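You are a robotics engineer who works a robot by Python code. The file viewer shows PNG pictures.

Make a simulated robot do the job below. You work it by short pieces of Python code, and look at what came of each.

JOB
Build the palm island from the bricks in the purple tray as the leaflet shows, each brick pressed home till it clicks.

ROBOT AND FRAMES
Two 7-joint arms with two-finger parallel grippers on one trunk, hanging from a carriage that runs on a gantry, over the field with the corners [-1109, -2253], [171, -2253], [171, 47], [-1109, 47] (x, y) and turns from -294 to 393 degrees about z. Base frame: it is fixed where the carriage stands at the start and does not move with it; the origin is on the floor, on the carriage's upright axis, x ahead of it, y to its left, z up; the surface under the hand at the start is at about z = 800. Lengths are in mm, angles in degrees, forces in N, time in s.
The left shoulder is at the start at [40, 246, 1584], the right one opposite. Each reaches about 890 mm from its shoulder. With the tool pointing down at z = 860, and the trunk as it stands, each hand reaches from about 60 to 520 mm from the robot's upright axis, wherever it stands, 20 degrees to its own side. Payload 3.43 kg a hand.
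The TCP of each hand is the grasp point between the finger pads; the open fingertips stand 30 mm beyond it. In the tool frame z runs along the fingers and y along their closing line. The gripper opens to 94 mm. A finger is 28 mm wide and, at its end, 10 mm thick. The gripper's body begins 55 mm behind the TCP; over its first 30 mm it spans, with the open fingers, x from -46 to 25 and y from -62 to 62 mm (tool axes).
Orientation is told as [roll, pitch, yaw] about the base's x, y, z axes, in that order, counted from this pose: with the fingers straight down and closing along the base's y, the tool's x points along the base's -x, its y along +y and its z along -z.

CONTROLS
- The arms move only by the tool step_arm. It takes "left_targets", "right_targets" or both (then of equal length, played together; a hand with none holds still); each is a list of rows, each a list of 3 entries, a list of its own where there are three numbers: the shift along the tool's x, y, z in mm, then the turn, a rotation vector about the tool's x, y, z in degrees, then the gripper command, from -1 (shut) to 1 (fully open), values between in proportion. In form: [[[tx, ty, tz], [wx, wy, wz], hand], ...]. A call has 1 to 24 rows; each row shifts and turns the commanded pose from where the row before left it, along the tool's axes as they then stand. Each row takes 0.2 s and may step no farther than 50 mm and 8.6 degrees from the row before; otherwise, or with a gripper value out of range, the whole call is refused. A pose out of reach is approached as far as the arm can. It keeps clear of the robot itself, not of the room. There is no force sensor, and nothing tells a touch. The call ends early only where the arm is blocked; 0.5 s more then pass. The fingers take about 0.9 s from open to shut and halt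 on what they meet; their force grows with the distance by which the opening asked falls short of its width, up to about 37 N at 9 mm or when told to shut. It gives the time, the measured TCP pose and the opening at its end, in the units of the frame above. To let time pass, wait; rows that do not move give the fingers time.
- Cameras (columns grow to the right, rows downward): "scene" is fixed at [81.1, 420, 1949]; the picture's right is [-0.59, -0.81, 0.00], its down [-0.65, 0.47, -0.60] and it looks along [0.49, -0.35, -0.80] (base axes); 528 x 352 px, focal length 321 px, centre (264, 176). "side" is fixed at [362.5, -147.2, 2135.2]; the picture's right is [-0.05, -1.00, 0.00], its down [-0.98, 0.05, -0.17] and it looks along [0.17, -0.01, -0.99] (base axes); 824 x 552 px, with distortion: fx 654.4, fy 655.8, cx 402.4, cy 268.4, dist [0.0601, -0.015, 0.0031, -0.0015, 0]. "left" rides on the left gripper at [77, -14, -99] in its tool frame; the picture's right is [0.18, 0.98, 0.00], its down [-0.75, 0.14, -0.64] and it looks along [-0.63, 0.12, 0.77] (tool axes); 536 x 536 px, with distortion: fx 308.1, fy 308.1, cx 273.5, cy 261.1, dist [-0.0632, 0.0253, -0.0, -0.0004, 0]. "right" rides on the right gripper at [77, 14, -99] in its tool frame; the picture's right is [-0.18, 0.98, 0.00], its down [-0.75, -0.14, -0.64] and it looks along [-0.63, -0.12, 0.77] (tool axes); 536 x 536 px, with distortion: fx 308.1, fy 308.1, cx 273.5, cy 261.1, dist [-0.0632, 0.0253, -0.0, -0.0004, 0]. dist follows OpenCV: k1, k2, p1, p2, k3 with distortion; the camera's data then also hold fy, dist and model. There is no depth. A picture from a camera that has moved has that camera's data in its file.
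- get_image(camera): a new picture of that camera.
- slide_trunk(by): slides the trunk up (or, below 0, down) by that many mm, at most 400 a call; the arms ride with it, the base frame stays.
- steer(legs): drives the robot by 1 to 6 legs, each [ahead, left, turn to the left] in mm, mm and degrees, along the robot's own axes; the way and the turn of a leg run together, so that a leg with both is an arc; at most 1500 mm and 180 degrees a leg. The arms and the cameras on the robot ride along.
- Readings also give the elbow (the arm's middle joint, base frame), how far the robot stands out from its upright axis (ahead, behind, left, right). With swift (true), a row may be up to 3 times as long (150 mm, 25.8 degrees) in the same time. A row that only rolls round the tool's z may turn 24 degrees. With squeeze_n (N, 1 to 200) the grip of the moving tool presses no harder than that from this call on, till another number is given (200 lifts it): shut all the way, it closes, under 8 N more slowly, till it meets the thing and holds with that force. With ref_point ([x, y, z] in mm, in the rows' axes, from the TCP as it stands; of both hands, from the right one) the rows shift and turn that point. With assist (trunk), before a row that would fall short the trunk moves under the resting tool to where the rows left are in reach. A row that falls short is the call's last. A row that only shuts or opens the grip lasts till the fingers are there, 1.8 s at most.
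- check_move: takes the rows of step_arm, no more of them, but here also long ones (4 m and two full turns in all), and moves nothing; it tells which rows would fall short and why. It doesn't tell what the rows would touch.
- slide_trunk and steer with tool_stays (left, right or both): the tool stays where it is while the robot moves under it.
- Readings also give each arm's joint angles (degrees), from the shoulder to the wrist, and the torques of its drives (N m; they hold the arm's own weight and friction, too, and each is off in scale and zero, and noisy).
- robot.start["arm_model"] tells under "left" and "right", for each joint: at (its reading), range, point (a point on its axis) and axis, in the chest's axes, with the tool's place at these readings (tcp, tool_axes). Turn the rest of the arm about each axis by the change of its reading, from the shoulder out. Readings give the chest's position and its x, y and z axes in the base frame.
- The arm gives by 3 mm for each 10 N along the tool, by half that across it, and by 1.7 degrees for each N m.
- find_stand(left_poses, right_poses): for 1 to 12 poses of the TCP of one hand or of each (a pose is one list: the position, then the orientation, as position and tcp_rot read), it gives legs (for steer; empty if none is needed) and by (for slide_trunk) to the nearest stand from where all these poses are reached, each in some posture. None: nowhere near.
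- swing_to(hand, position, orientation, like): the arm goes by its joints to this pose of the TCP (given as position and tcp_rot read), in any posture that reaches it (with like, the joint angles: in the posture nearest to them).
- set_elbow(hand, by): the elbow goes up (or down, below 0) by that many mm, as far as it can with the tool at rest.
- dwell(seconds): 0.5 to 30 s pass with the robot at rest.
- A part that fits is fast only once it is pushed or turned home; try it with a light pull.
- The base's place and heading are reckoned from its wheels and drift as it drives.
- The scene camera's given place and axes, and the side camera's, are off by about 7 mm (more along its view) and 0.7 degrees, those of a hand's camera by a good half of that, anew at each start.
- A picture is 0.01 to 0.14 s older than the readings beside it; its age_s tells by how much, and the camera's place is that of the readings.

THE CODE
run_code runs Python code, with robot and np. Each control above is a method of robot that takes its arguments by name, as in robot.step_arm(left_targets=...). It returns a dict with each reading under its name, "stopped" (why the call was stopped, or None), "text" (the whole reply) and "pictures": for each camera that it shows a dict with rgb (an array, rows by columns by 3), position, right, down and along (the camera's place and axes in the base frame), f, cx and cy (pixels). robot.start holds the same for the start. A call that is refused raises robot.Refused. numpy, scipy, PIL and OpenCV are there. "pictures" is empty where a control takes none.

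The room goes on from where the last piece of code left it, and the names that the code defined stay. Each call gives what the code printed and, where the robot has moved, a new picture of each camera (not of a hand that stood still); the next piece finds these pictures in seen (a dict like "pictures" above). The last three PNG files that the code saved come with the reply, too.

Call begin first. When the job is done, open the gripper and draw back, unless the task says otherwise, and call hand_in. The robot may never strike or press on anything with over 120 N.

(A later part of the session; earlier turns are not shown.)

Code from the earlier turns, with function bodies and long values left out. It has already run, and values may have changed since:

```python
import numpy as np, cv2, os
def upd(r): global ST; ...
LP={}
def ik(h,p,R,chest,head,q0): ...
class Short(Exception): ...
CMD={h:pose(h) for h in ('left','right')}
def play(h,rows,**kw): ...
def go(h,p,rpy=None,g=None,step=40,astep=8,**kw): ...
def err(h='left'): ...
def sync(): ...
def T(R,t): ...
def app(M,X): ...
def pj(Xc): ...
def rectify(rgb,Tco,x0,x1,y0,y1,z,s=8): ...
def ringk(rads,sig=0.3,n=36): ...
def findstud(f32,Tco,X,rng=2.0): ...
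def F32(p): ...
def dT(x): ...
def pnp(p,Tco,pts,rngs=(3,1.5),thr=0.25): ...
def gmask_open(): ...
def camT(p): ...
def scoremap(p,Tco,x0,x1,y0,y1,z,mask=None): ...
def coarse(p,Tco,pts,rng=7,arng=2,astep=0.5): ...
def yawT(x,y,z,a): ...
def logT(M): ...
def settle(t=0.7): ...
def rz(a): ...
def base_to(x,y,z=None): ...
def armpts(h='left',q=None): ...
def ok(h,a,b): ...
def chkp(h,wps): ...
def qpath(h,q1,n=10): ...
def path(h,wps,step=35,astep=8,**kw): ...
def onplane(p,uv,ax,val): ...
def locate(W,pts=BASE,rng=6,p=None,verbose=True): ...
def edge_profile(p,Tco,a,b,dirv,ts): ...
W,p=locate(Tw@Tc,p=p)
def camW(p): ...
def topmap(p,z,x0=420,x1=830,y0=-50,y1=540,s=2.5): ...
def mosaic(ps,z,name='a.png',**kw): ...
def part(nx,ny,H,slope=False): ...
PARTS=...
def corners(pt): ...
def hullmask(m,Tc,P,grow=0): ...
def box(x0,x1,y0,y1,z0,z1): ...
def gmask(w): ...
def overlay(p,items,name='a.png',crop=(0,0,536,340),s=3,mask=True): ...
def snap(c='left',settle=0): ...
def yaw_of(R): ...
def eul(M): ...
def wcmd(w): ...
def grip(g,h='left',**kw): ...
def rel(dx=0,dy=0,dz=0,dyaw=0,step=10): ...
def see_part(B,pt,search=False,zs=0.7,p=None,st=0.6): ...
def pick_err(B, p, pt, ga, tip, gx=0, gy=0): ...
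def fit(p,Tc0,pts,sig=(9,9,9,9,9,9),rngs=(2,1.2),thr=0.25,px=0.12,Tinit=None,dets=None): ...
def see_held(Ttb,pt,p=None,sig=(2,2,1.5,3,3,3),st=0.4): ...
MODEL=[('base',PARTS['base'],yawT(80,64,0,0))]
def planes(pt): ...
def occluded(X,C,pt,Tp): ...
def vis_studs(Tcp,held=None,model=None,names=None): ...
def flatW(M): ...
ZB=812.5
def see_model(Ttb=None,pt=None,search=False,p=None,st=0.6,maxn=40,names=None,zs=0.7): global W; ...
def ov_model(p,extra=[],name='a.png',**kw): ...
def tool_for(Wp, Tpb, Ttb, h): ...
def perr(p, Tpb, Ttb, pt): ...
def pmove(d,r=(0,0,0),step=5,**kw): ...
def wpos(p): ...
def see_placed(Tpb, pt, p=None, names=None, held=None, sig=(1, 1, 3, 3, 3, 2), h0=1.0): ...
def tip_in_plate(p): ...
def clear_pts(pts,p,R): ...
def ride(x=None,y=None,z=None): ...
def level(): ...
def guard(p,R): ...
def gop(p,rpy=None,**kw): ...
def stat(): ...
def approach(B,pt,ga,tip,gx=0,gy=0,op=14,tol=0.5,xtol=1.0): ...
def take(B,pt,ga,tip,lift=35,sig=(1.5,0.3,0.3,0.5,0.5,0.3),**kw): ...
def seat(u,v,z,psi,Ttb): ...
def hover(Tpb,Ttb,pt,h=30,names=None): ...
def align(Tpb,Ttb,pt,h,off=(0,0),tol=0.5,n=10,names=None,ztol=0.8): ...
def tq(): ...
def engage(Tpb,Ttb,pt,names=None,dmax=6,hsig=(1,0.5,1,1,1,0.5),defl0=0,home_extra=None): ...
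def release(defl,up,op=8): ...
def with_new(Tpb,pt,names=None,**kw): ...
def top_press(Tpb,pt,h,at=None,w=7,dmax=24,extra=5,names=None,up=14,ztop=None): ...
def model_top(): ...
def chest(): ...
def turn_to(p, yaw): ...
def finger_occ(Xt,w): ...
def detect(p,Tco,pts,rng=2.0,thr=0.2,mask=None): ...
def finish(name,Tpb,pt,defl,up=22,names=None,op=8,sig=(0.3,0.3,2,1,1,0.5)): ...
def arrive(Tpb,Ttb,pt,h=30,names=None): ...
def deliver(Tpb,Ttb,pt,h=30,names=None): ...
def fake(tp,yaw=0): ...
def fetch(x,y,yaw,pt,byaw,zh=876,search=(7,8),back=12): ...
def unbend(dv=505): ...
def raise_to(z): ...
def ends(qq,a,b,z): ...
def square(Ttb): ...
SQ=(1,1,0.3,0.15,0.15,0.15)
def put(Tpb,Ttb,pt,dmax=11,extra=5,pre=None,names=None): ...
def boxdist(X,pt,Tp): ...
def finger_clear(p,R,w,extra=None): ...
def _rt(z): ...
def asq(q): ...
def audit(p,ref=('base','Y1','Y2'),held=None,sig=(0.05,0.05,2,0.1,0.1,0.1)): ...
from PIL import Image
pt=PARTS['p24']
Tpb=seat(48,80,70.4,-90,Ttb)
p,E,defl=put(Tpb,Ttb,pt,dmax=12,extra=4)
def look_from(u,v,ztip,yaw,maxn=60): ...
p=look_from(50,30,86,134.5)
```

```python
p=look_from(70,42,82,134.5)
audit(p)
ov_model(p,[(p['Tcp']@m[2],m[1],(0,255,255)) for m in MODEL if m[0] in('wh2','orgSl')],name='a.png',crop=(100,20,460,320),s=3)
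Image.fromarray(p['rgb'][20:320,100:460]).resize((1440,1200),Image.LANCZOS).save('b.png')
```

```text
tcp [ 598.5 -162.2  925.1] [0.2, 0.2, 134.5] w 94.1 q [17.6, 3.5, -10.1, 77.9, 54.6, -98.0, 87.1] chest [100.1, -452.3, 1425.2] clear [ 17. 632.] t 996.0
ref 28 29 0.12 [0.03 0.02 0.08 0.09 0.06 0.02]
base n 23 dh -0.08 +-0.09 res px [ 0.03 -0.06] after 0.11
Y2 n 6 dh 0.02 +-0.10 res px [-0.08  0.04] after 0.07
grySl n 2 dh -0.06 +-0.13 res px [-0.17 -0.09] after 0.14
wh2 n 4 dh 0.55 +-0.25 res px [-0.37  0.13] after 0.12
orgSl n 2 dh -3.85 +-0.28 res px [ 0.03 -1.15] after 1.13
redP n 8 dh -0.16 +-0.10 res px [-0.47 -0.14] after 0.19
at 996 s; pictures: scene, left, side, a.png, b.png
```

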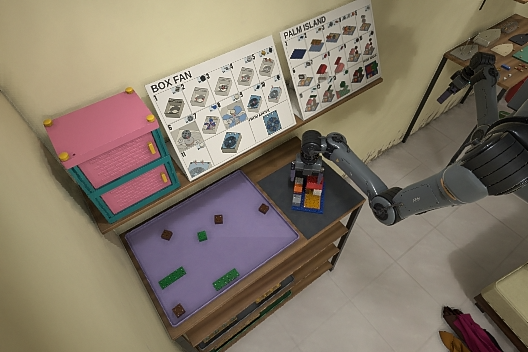

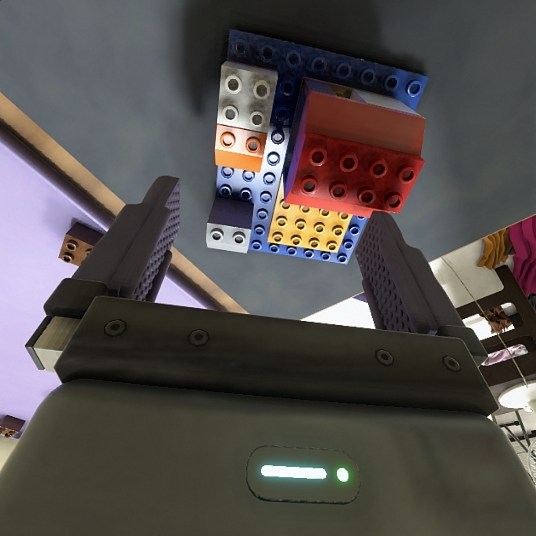

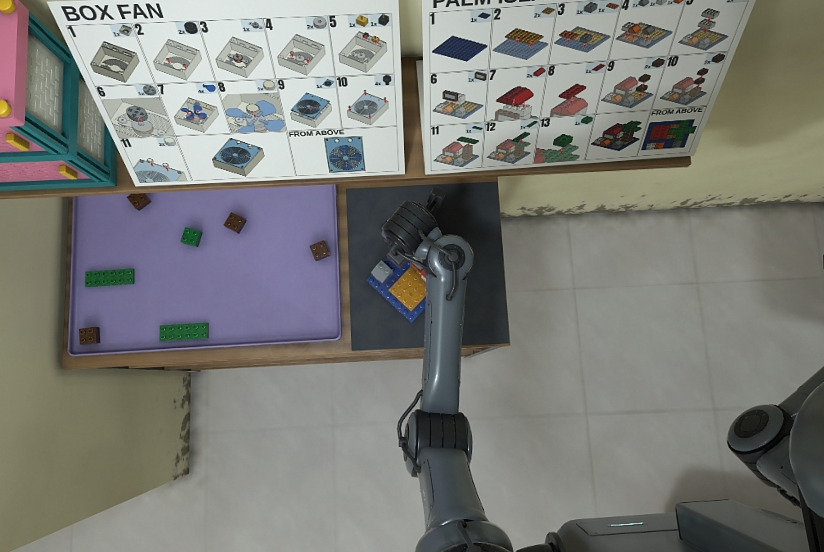

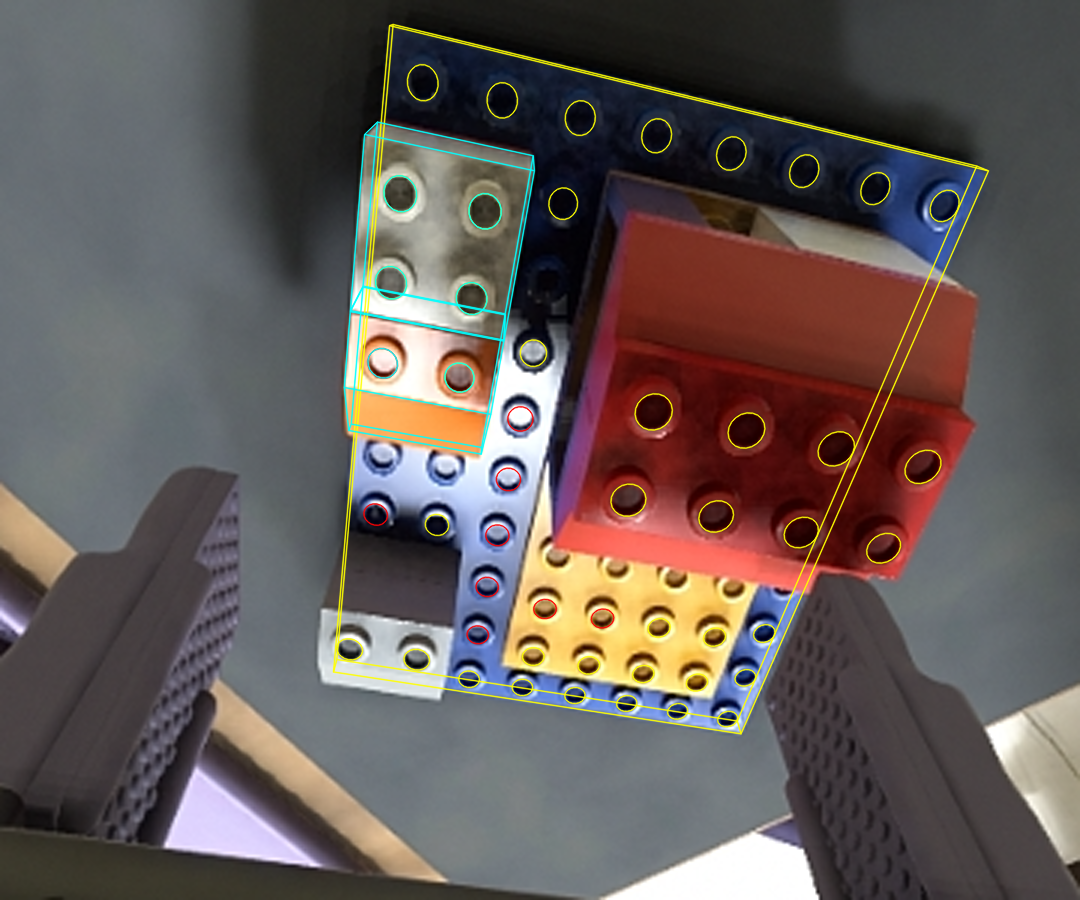

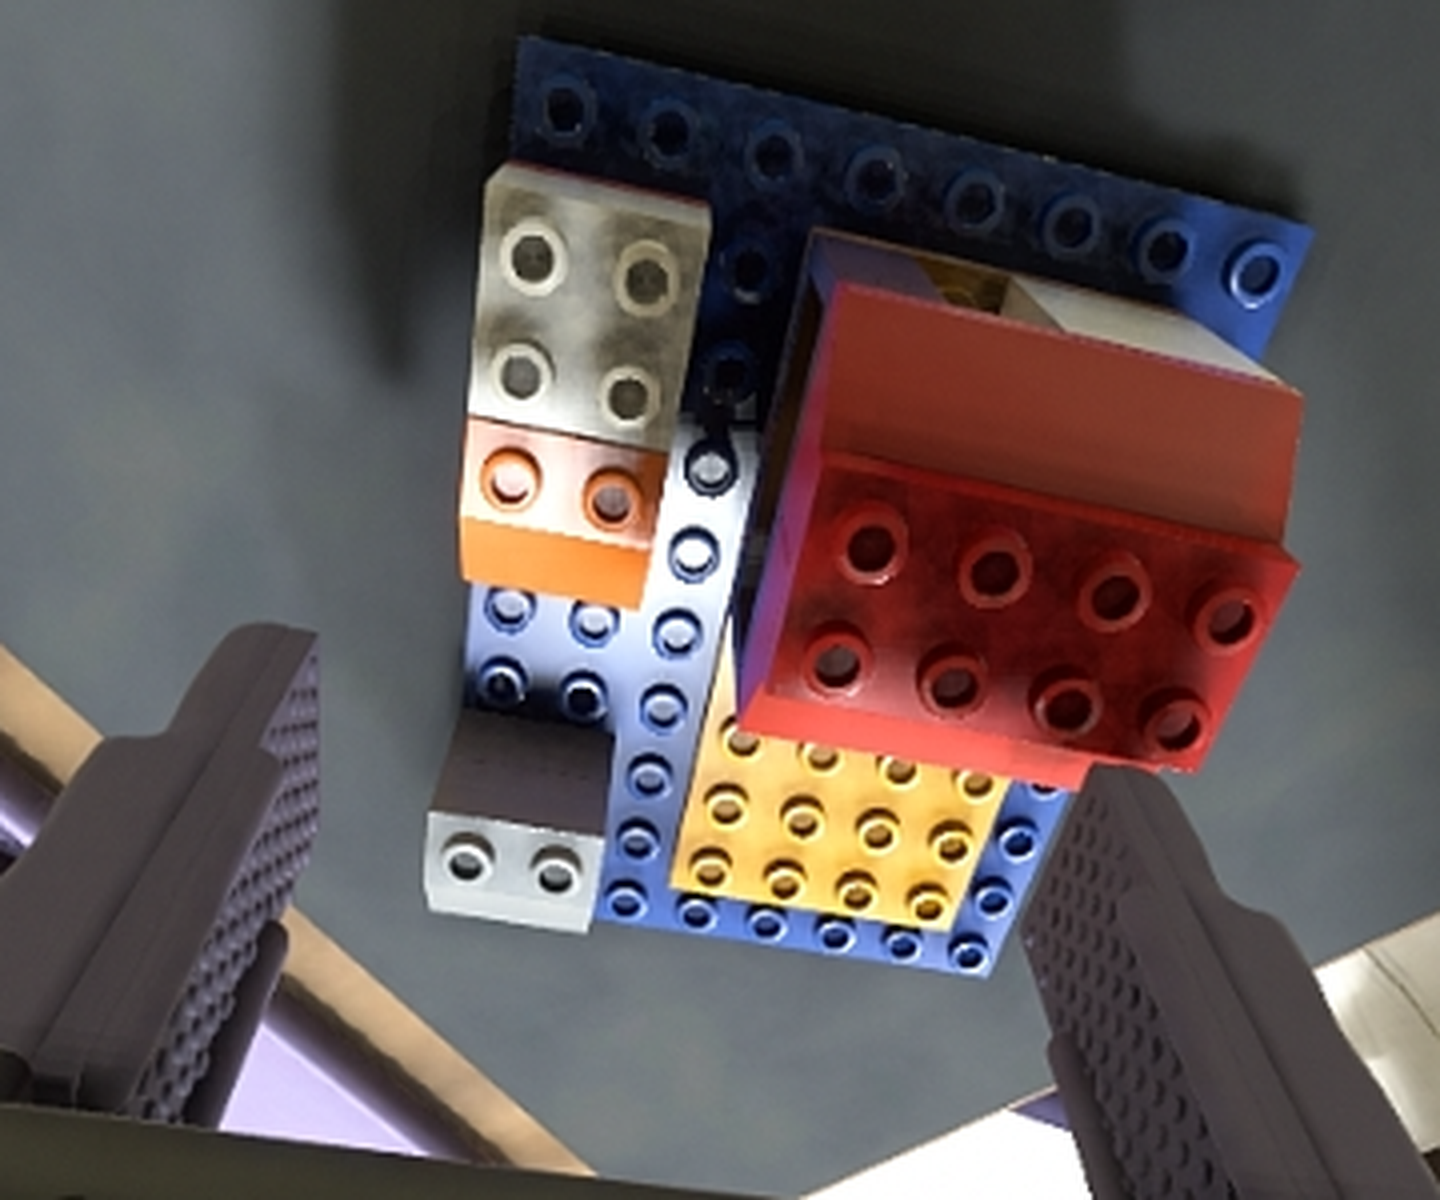

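```python
def ptw(u,v,ztip):
    q=app(flatW(W),[u,v,0]);q[2]=ZB+ztip+30;return q
grip(wcmd(7))
turn_to(ptw(88,30,84),-45.5)
ride(y=ptw(48,16,0)[1]-246)
p=see_model(search=True)
gop(ptw(88,14,84))
print('fc',finger_clear(ptw(88,14,38),CMD['left'][1],7))
ride(z=chest()[2]-20)
p=see_model(search=True)
gop(ptw(88,14,38),step=8)
p=see_model();print(tip_in_plate(p));stat()
```

```text
fc 9.901831152785862
[88.08 13.01 39.83]
tcp [ 606.6 -131.2  881.7] [0.2, 0.0, -45.5] w 6.4 q [15.0, 0.6, 6.0, 77.4, -24.7, -92.5, -28.5] chest [101.3, -405.2, 1405.5] clear [ 14. 603.] t 1009.9
at 1010 s; pictures: scene, right, left, side
```

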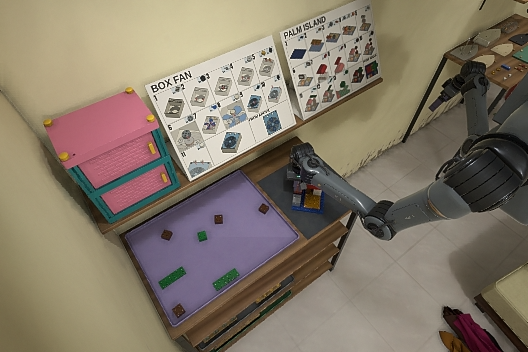

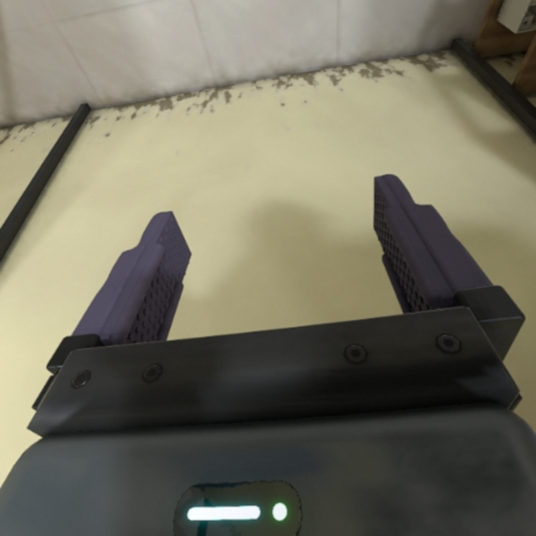

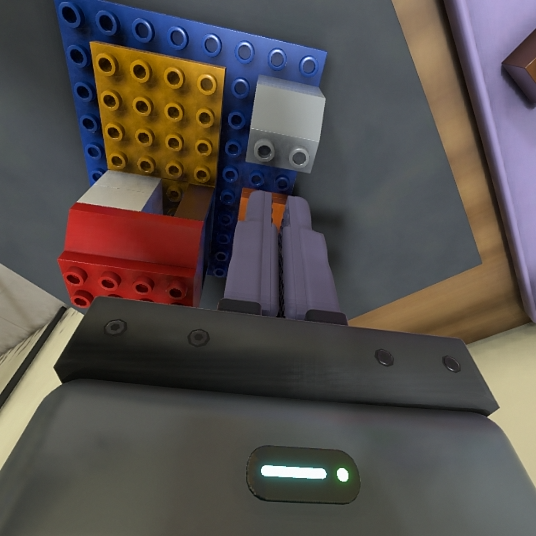

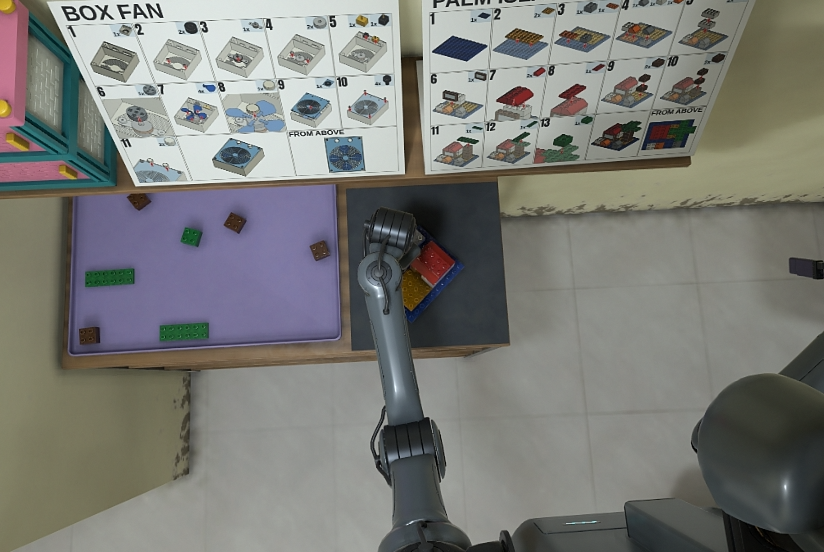

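```python
upd(robot.slide_trunk(by=-25,tool_stays='left'));settle(0.5);sync();stat()
p=see_model()
gop(ptw(56,16,32),[0,0,-45.5],step=6);stat()
MD={m[0]:m for m in MODEL}
for nm,at in (('orgSl',(56,16)),('wh2',(32,16))):
    gop(ptw(at[0],at[1],32),step=6);stat()
    print(nm,top_press(MD[nm][2],MD[nm][1],0.5,at=at,dmax=11,extra=None,up=7))
```

```text
tcp [ 607.  -131.6  881.7] [0.2, 0.0, -45.5] w 6.4 q [15.0, -0.8, 7.5, 81.4, -24.6, -96.6, -29.8] chest [100.3, -404.6, 1382.4] clear [ 12. 603.] t 1011.5
tcp [ 626.1 -156.   876.5] [0.2, 0.0, -45.5] w 6.4 q [18.1, -0.6, 3.1, 76.1, -22.8, -94.3, -27.3] chest [100.4, -404.6, 1382.4] clear [ 19. 627.] t 1013.8
tcp [ 625.7 -155.9  876.2] [0.2, 0.0, -45.5] w 6.4 q [18.0, -0.6, 3.2, 76.1, -22.8, -94.3, -27.3] chest [100.3, -404.6, 1382.4] clear [ 19. 627.] t 1014.1
 pr tip [55.28 16.72] h 0.43 defl 2.1 tq -1.6 22
 pr tip [55.21 16.53] h 0.37 defl 6.1 tq -4.5 20
 pr tip [55.22 16.52] h 0.34 defl 10.0 tq -7.3 21
 pr tip [55.21 16.52] h 0.32 defl 11.3 tq -8.8 20
orgSl 0.3190313130568825
tcp [ 643.6 -171.8  875.9] [0.2, 0.0, -45.4] w 6.3 q [21.5, -0.8, 0.7, 71.4, -21.6, -92.9, -26.1] chest [100.3, -404.6, 1382.4] clear [ 18. 643.] t 1024.3
 pr tip [31.97 15.79] h 0.52 defl 1.9 tq -1.5 23
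 pr tip [31.99 15.71] h 0.47 defl 5.8 tq -4.3 23
 pr tip [31.96 15.68] h 0.44 defl 9.8 tq -8.1 22
 pr tip [31.94 15.68] h 0.37 defl 11.2 tq -9.7 23
wh2 0.37066169215719214
at 1032 s; pictures: scene, right, left, side
```

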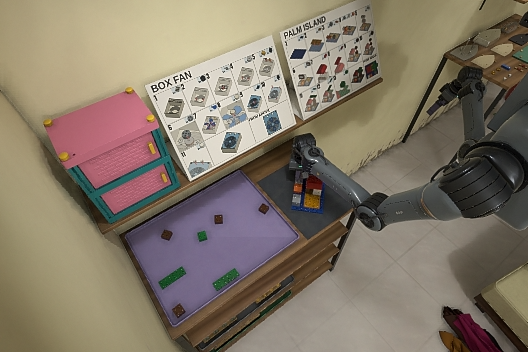

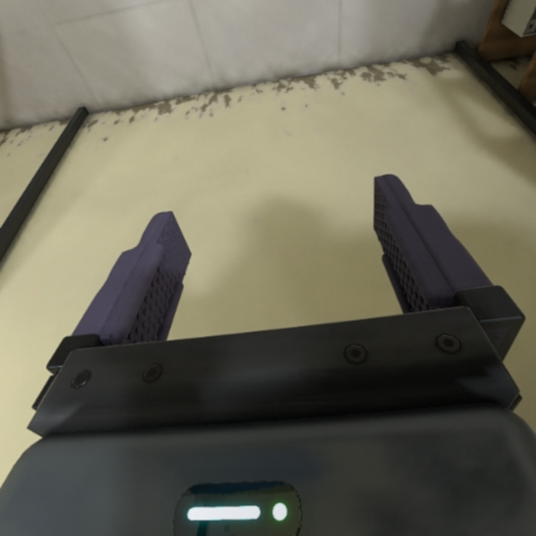

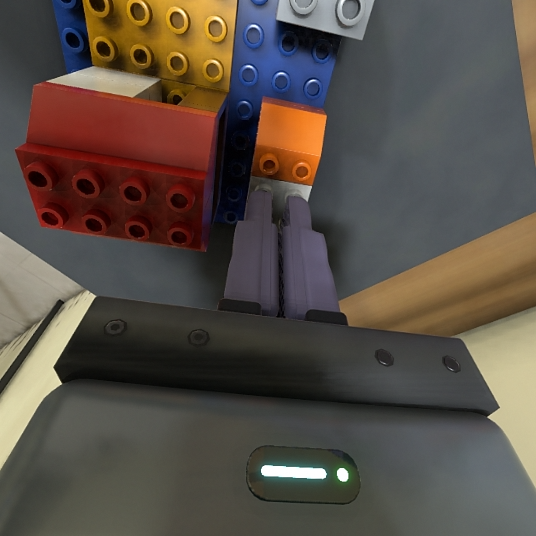

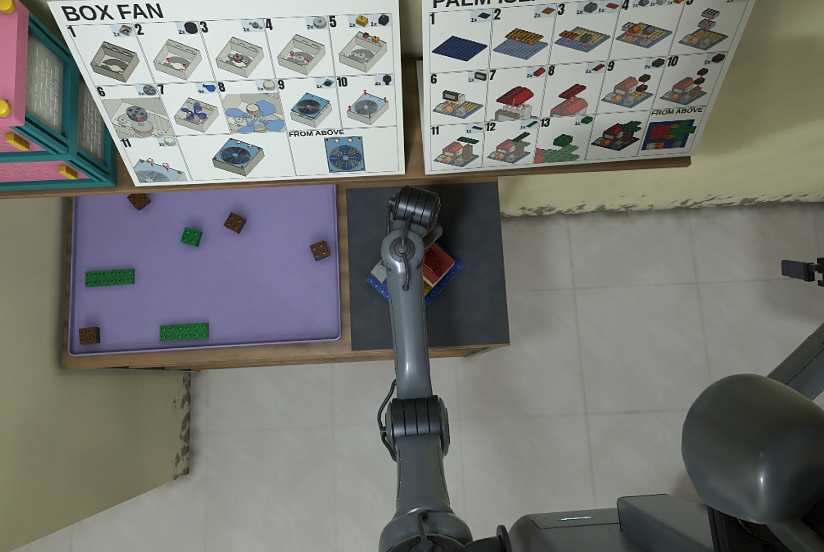

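```python
p=see_model()
gop(ptw(88,13,36),step=8)
ride(x=80)
stat()
pt=PARTS['b22']
B=fetch(630,23,-70,pt,20,zh=878,search=(7,8))
```

```text
tcp [ 587.7 -129.3  877.5] [0.1, 0.0, -45.4] w 6.1 q [15.3, -0.4, 7.5, 80.3, -24.7, -95.9, -29.7] chest [79.4, -405.4, 1382.3] clear [ 28. 601.] t 1037.4
tcp [626.1  32.8 876.2] [0.1, -0.3, -70.0] w 6.1 q [12.1, -2.8, 10.2, 84.6, -37.1, -97.5, -44.6] chest [144.2, -229.9, 1381.9] clear [ 17. 417.] t 1046.7
Traceback (most recent call last):
  File "code114", line 7, in <module>
    B=fetch(630,23,-70,pt,20,zh=878,search=(7,8))
  File "code72", line 35, in fetch
    B,p,inf=see_part(yawT(x,y,0,byaw),pt,search=search);print(B[:3,3],eul(B),inf['good'],inf['n'],inf['med'])
            ~~~~~~~~^^^^^^^^^^^^^^^^^^^^^^^^^^^^^^^^^^^
  File "code42", line 30, in see_part
    Tc,inf=fit(p,Tc,pt['studs'],sig=(9,9,zs,0.15,0.15,20),Tinit=Ti,rngs=(2.5,1.2))
           ~~~^^^^^^^^^^^^^^^^^^^^^^^^^^^^^^^^^^^^^^^^^^^^^^^^^^^^^^^^^^^^^^^^^^^^
  File "code43", line 8, in fit
    if len(d)<1: raise Short('no studs')
                 ^^^^^^^^^^^^^^^^^^^^^^^
Short: no studs
at 1047 s; pictures: scene, right, left, side
```

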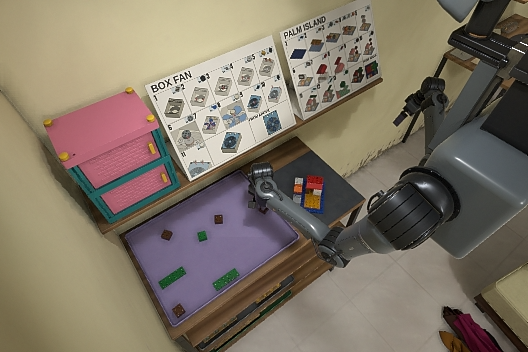

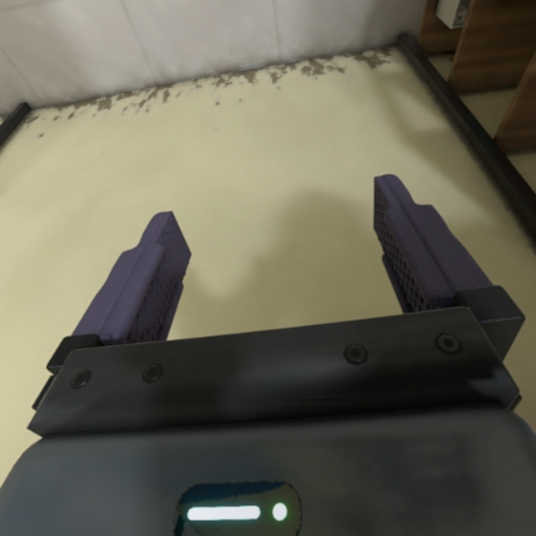

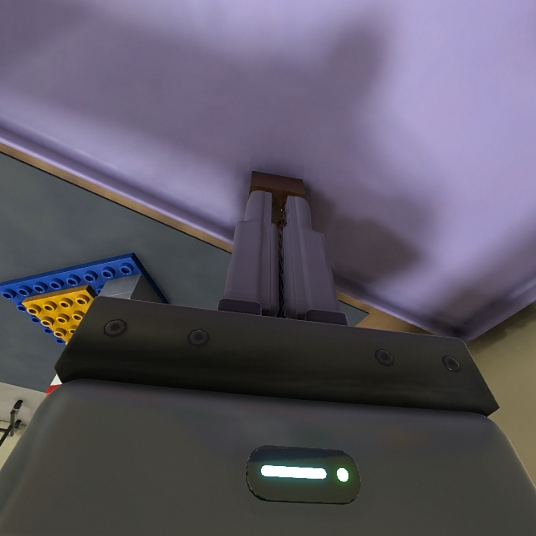

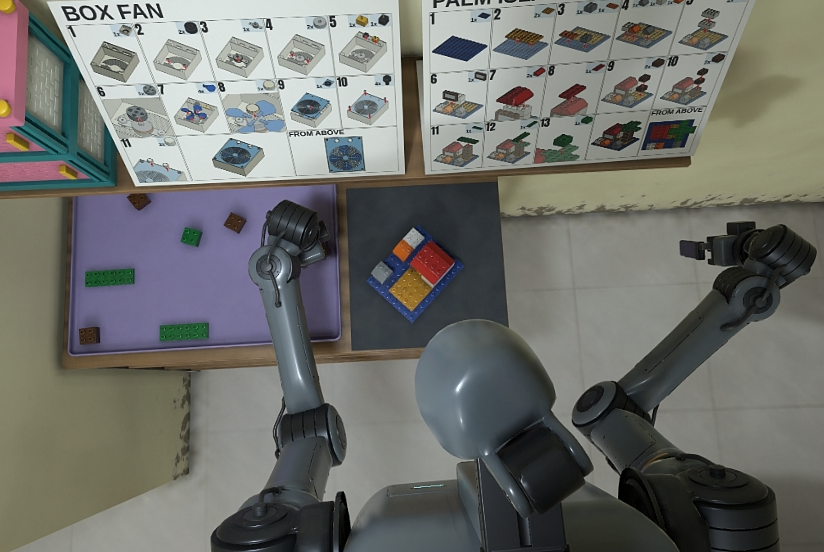

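```python
grip(1)
B,p,inf=see_part(yawT(630,23,0,20),pt,search=(7,8));print(B[:3,3],eul(B),inf['good'],inf['n'],inf['med'])
assert inf['good']==4
Ttb=take(B,pt,-90,6.5,lift=25,tol=0.8,op=10,sig=(1.5,0.3,0.3,0.2,0.2,0.2))
stat()
```

```text
[629.87  21.99 827.25] [-0.03 -0.01 20.06] 4 4 0.08
 tip 29.2 d [  4.99 -10.53 -13.26] -0.02 4 4 0.04 z 804.14
 tip 9.5 d [ -0.31  -0.59 -20.78] -0.16 4 4 0.07 z 804.62
 tip 6.5 d [ 0.97  0.05 -2.96] 0.04 4 4 0.06 z 804.24
 tip 6.5 d [ 0.11  0.72 -0.85] 0.02 4 4 0.04 z 804.45
 tip 6.5 d [-0.51  0.    0.3 ] -0.02 4 4 0.11 z 803.8
before [ 0.13 -0.51 13.  ]
held: pos [ 0.2  -0.   13.03] rot [ 0.08 -0.01 90.4 ] w 30.8 4 4 0.1 sd [0.04 0.14 0.2  0.18 0.18 0.13]
held: pos [ 0.16 -0.01 13.12] rot [ 0.16 -0.05 90.4 ] w 30.8 4 4 0.12 sd [0.04 0.14 0.2  0.18 0.18 0.13]
tcp [630.7  22.9 866.1] [-0.1, -0.2, -70.0] w 30.8 q [12.7, -1.8, 7.5, 81.9, -36.2, -95.5, -42.9] chest [144.3, -230.2, 1381.9] clear [ 28. 427.] t 1061.7
at 1062 s; pictures: scene, left, side, a.png
```

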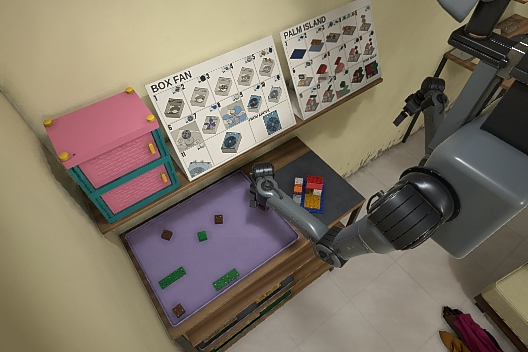

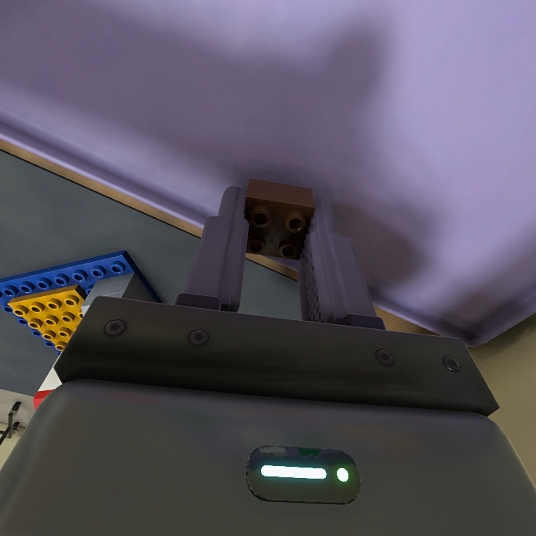

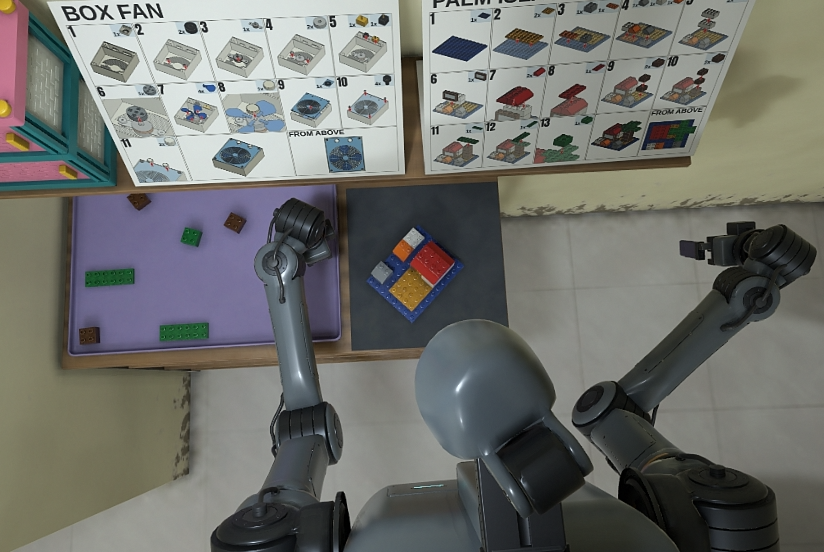

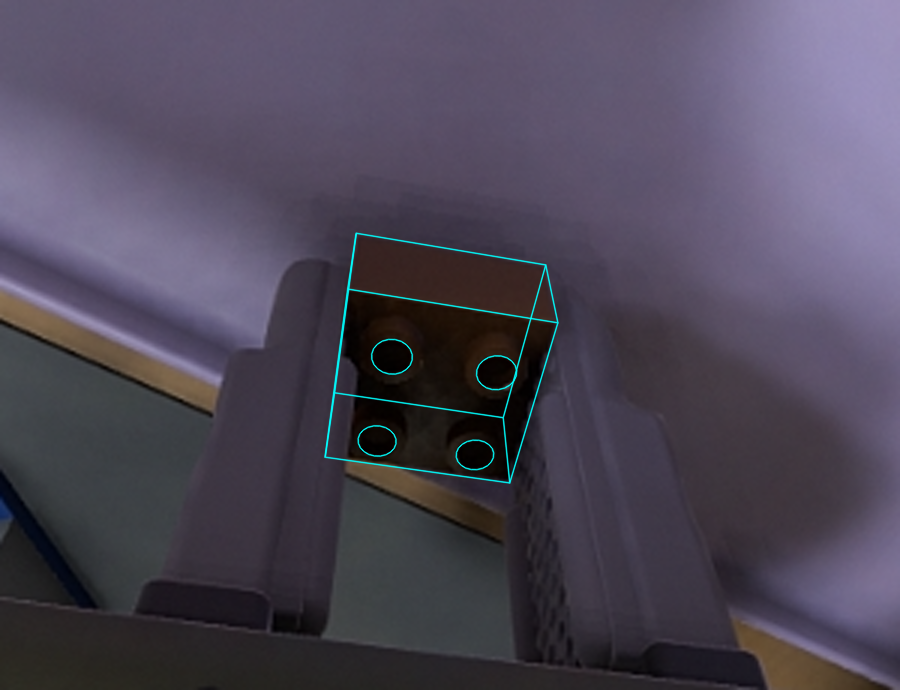

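```python
Ttb,p=see_held(square(Ttb),pt,sig=SQ)
Tpb=seat(128,80,25.6,180,Ttb)
p=deliver(Tpb,Ttb,pt,h=22)
stat()
```

```text
held: pos [ 0.15 -0.01 13.12] rot [ 0.    0.06 90.28] w 30.8 4 4 0.14 sd [0.04 0.15 0.22 0.14 0.14 0.11]
tcp [ 532.2 -148.4  871.4] [-0.1, 0.0, -46.0] w 30.8 q [11.4, -0.5, 2.2, 80.6, -22.3, -92.2, -27.6] chest [45.3, -389.4, 1407.1] clear [ 83. 619.] t 1074.4
model 16 16 0.13 [ 575.48 -172.09  812.24] [  0.03  -0.05 135.17]
E [-0.43 -2.04 20.5   0.13  0.04 -0.89]
tcp [ 532.1 -148.5  871.5] [-0.1, 0.0, -46.0] w 30.8 q [11.4, -0.5, 2.2, 80.6, -22.3, -92.2, -27.6] chest [45.4, -389.4, 1407.1] clear [ 82. 619.] t 1075.0
at 1075 s; pictures: scene, right, left, side, a.png
```

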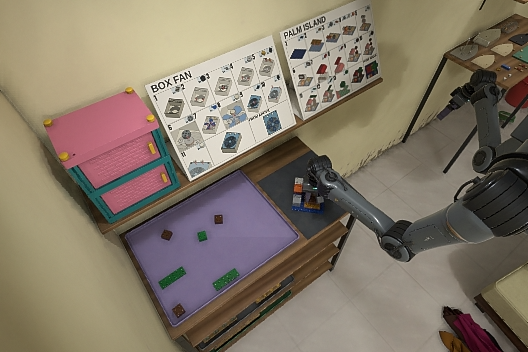

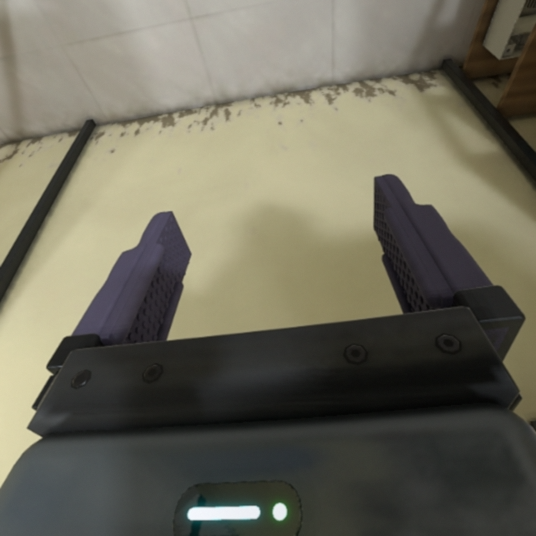

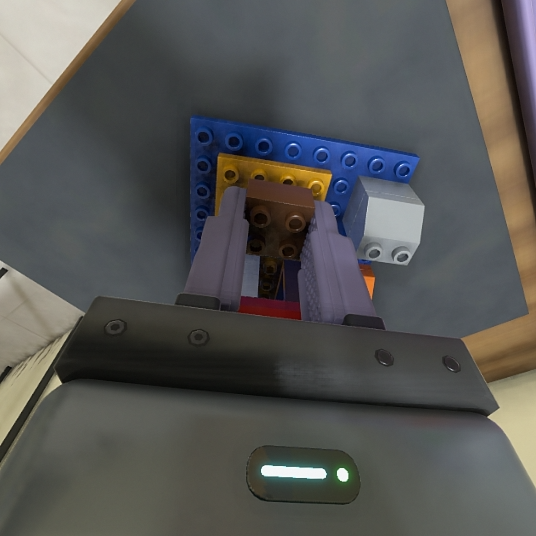

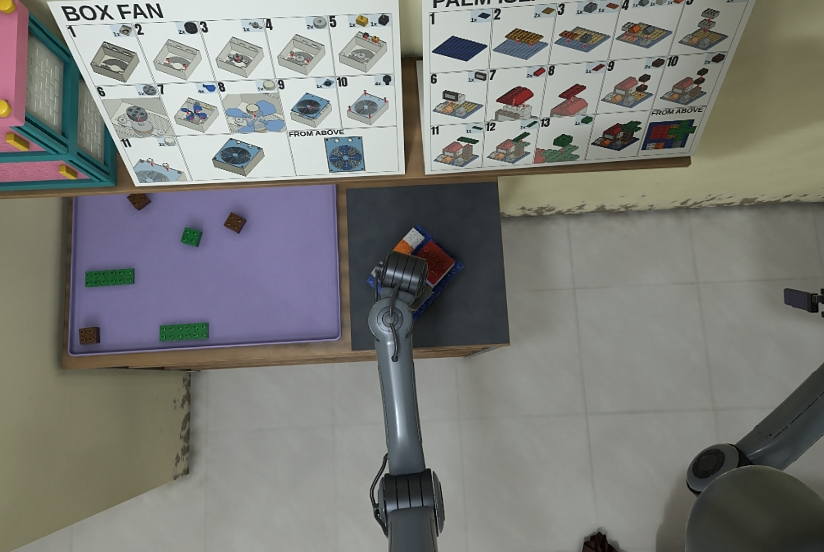

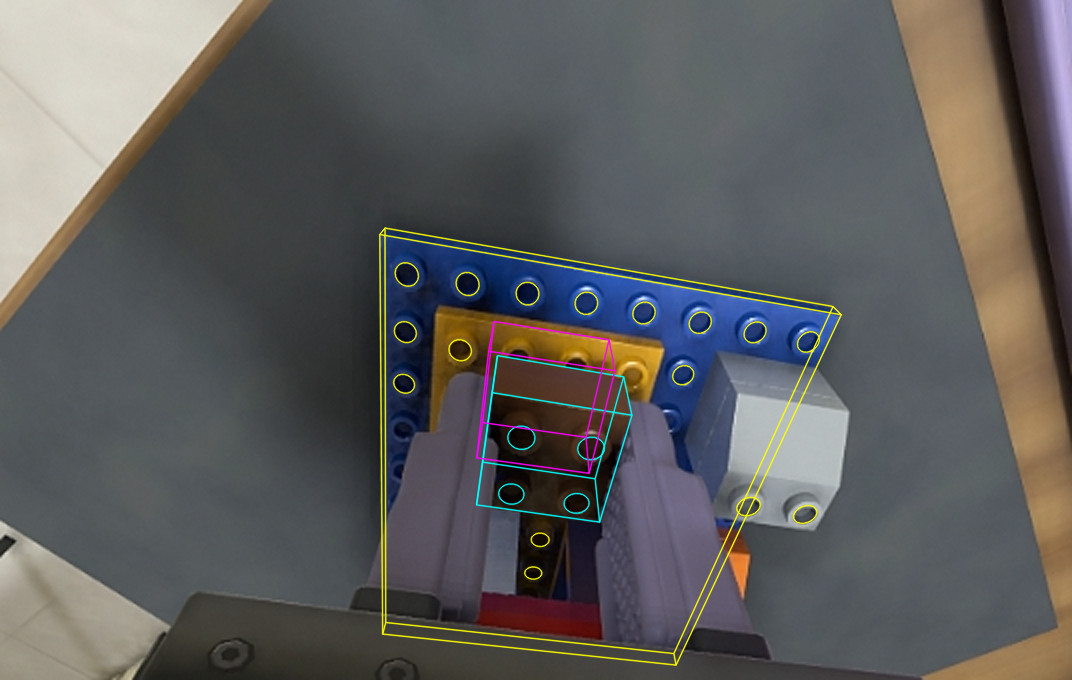

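```python
import os
print(os.getcwd(),[(f,os.path.getsize(f)) for f in sorted(os.listdir('.'))][:80])
g=globals()
print([(k,v['position'].round() if hasattr(v['position'],'round') else v['position']) for k,v in list(g.items()) if isinstance(v,dict) and 'rgb' in v])
print([(k,len(v)) for k,v in list(g.items()) if isinstance(v,(list,dict)) and len(v)>0 and not k.startswith('_') and isinstance((list(v.values()) if isinstance(v,dict) else v)[0],dict) and 'rgb' in (list(v.values()) if isinstance(v,dict) else v)[0]])
print([(k,v.shape) for k,v in list(g.items()) if isinstance(v,np.ndarray) and v.ndim==3])
```

```text
/workdir/runs/start0 [('.link', 122880), ('.mark', 0), ('.new', 27), ('.shown', 4096), ('a.png', 616986), ('b.png', 1140438), ('c.png', 390544), ('now.json', 108), ('pics', 69632), ('printed.txt', 0)]
[('p', array([ 469., -103.,  971.])), ('sd', array([ 362., -147., 2135.])), ('sc', array([  81.,  420., 1949.])), ('pr', array([ 537., -651.,  892.])), ('q', array([466., 246., 983.])), ('_', array([527., -41., 976.])), ('qq', array([516., -50., 975.])), ('side0', array([ 362., -147., 2135.]))]
[('seen', 4), ('P0', 4), ('LP', 14), ('CAL', 11), ('TV', 1)]
[('im', (720, 1140, 3)), ('im0', (690, 900, 3)), ('raw', (720, 1140, 3))]
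at 1075 s; pictures: none, as the robot has not moved
```

```python
L=list(LP.values()) if isinstance(LP,dict) else LP
print(list(LP.keys()) if isinstance(LP,dict) else len(LP))
sh=Image.new('RGB',(5*300,3*300))
for i,x in enumerate(L): sh.paste(Image.fromarray(x['rgb']).resize((300,300)),((i%5)*300,(i//5)*300))
sh.save('a.png')
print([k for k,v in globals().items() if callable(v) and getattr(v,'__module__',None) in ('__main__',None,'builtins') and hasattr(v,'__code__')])
```

```text
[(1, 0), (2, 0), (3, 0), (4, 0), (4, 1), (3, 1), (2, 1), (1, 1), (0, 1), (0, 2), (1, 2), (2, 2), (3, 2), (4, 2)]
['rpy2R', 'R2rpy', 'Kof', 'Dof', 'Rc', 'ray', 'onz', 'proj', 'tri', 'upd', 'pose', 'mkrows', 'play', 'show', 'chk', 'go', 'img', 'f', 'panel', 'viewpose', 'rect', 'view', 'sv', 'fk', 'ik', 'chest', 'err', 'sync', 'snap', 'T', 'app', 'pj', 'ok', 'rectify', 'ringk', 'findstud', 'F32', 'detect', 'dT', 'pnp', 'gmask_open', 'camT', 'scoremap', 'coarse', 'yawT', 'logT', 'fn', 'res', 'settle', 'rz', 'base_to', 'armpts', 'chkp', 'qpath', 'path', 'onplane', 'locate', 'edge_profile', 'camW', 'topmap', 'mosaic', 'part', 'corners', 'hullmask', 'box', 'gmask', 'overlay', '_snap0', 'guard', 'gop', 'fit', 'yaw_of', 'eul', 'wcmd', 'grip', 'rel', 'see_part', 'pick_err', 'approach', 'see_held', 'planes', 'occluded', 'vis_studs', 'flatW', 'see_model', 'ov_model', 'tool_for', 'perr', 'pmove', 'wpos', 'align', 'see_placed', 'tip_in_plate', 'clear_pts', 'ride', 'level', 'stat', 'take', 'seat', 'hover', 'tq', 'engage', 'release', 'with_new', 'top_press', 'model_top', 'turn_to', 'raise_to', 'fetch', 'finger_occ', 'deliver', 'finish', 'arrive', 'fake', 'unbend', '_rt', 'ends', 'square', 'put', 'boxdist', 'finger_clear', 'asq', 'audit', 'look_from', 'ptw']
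at 1075 s; pictures: a.png
```

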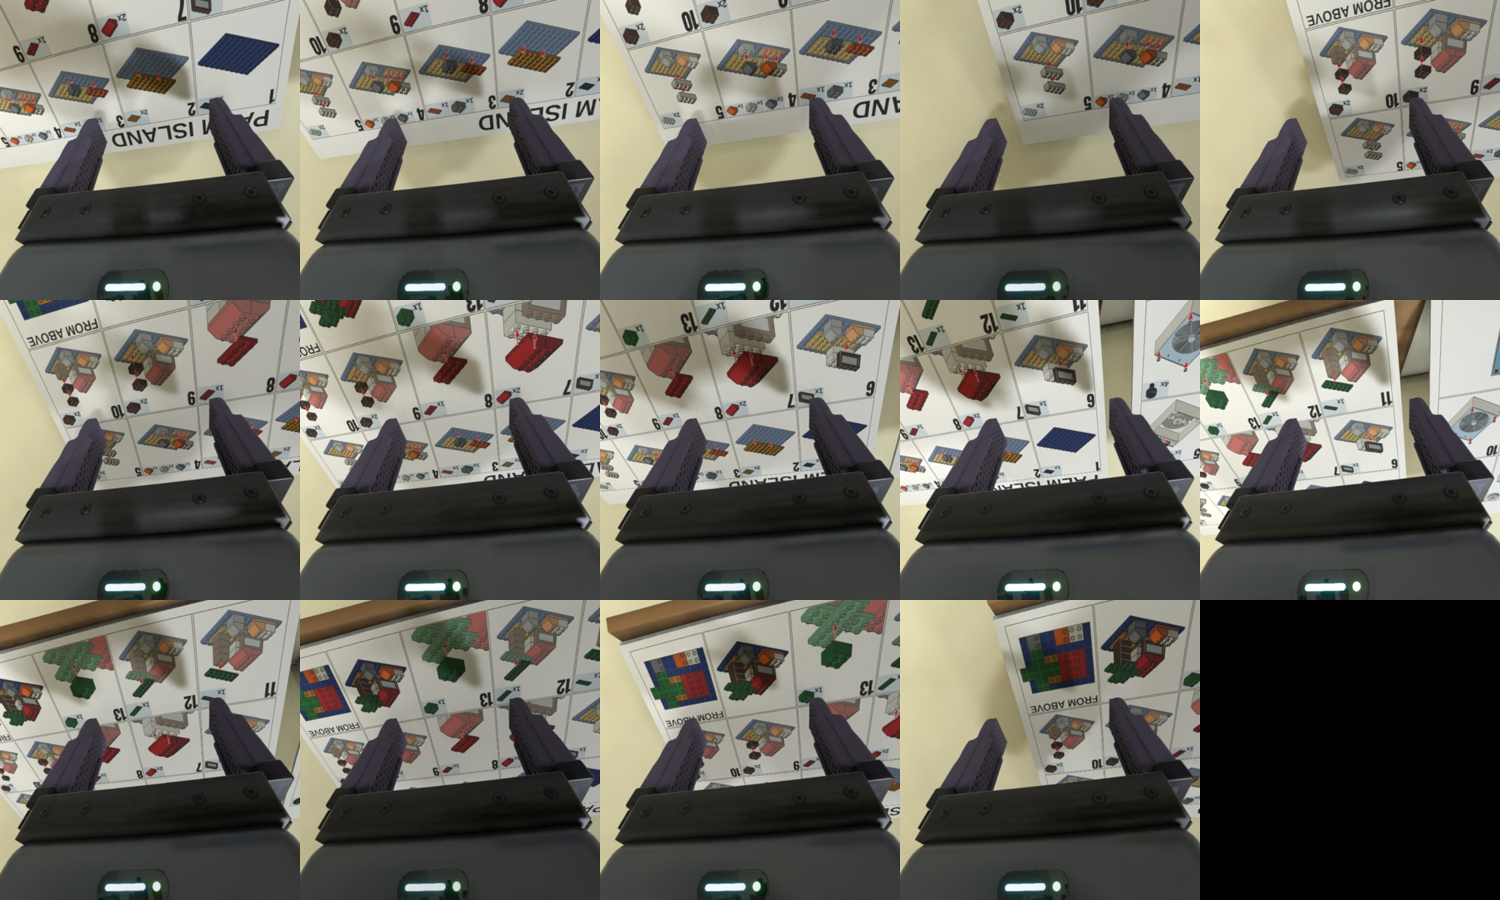

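```python
def cr(k,box,s): 
    im=Image.fromarray(LP[k]['rgb']).crop(box).rotate(180);return im.resize((im.width*s,im.height*s),Image.LANCZOS)
cr((4,2),(190,0,480,200),5).save('a.png')
cr((1,2),(40,0,520,240),3).save('b.png')
cr((3,1),(60,20,380,240),4).save('c.png')
```

```text
at 1075 s; pictures: a.png, b.png, c.png
```

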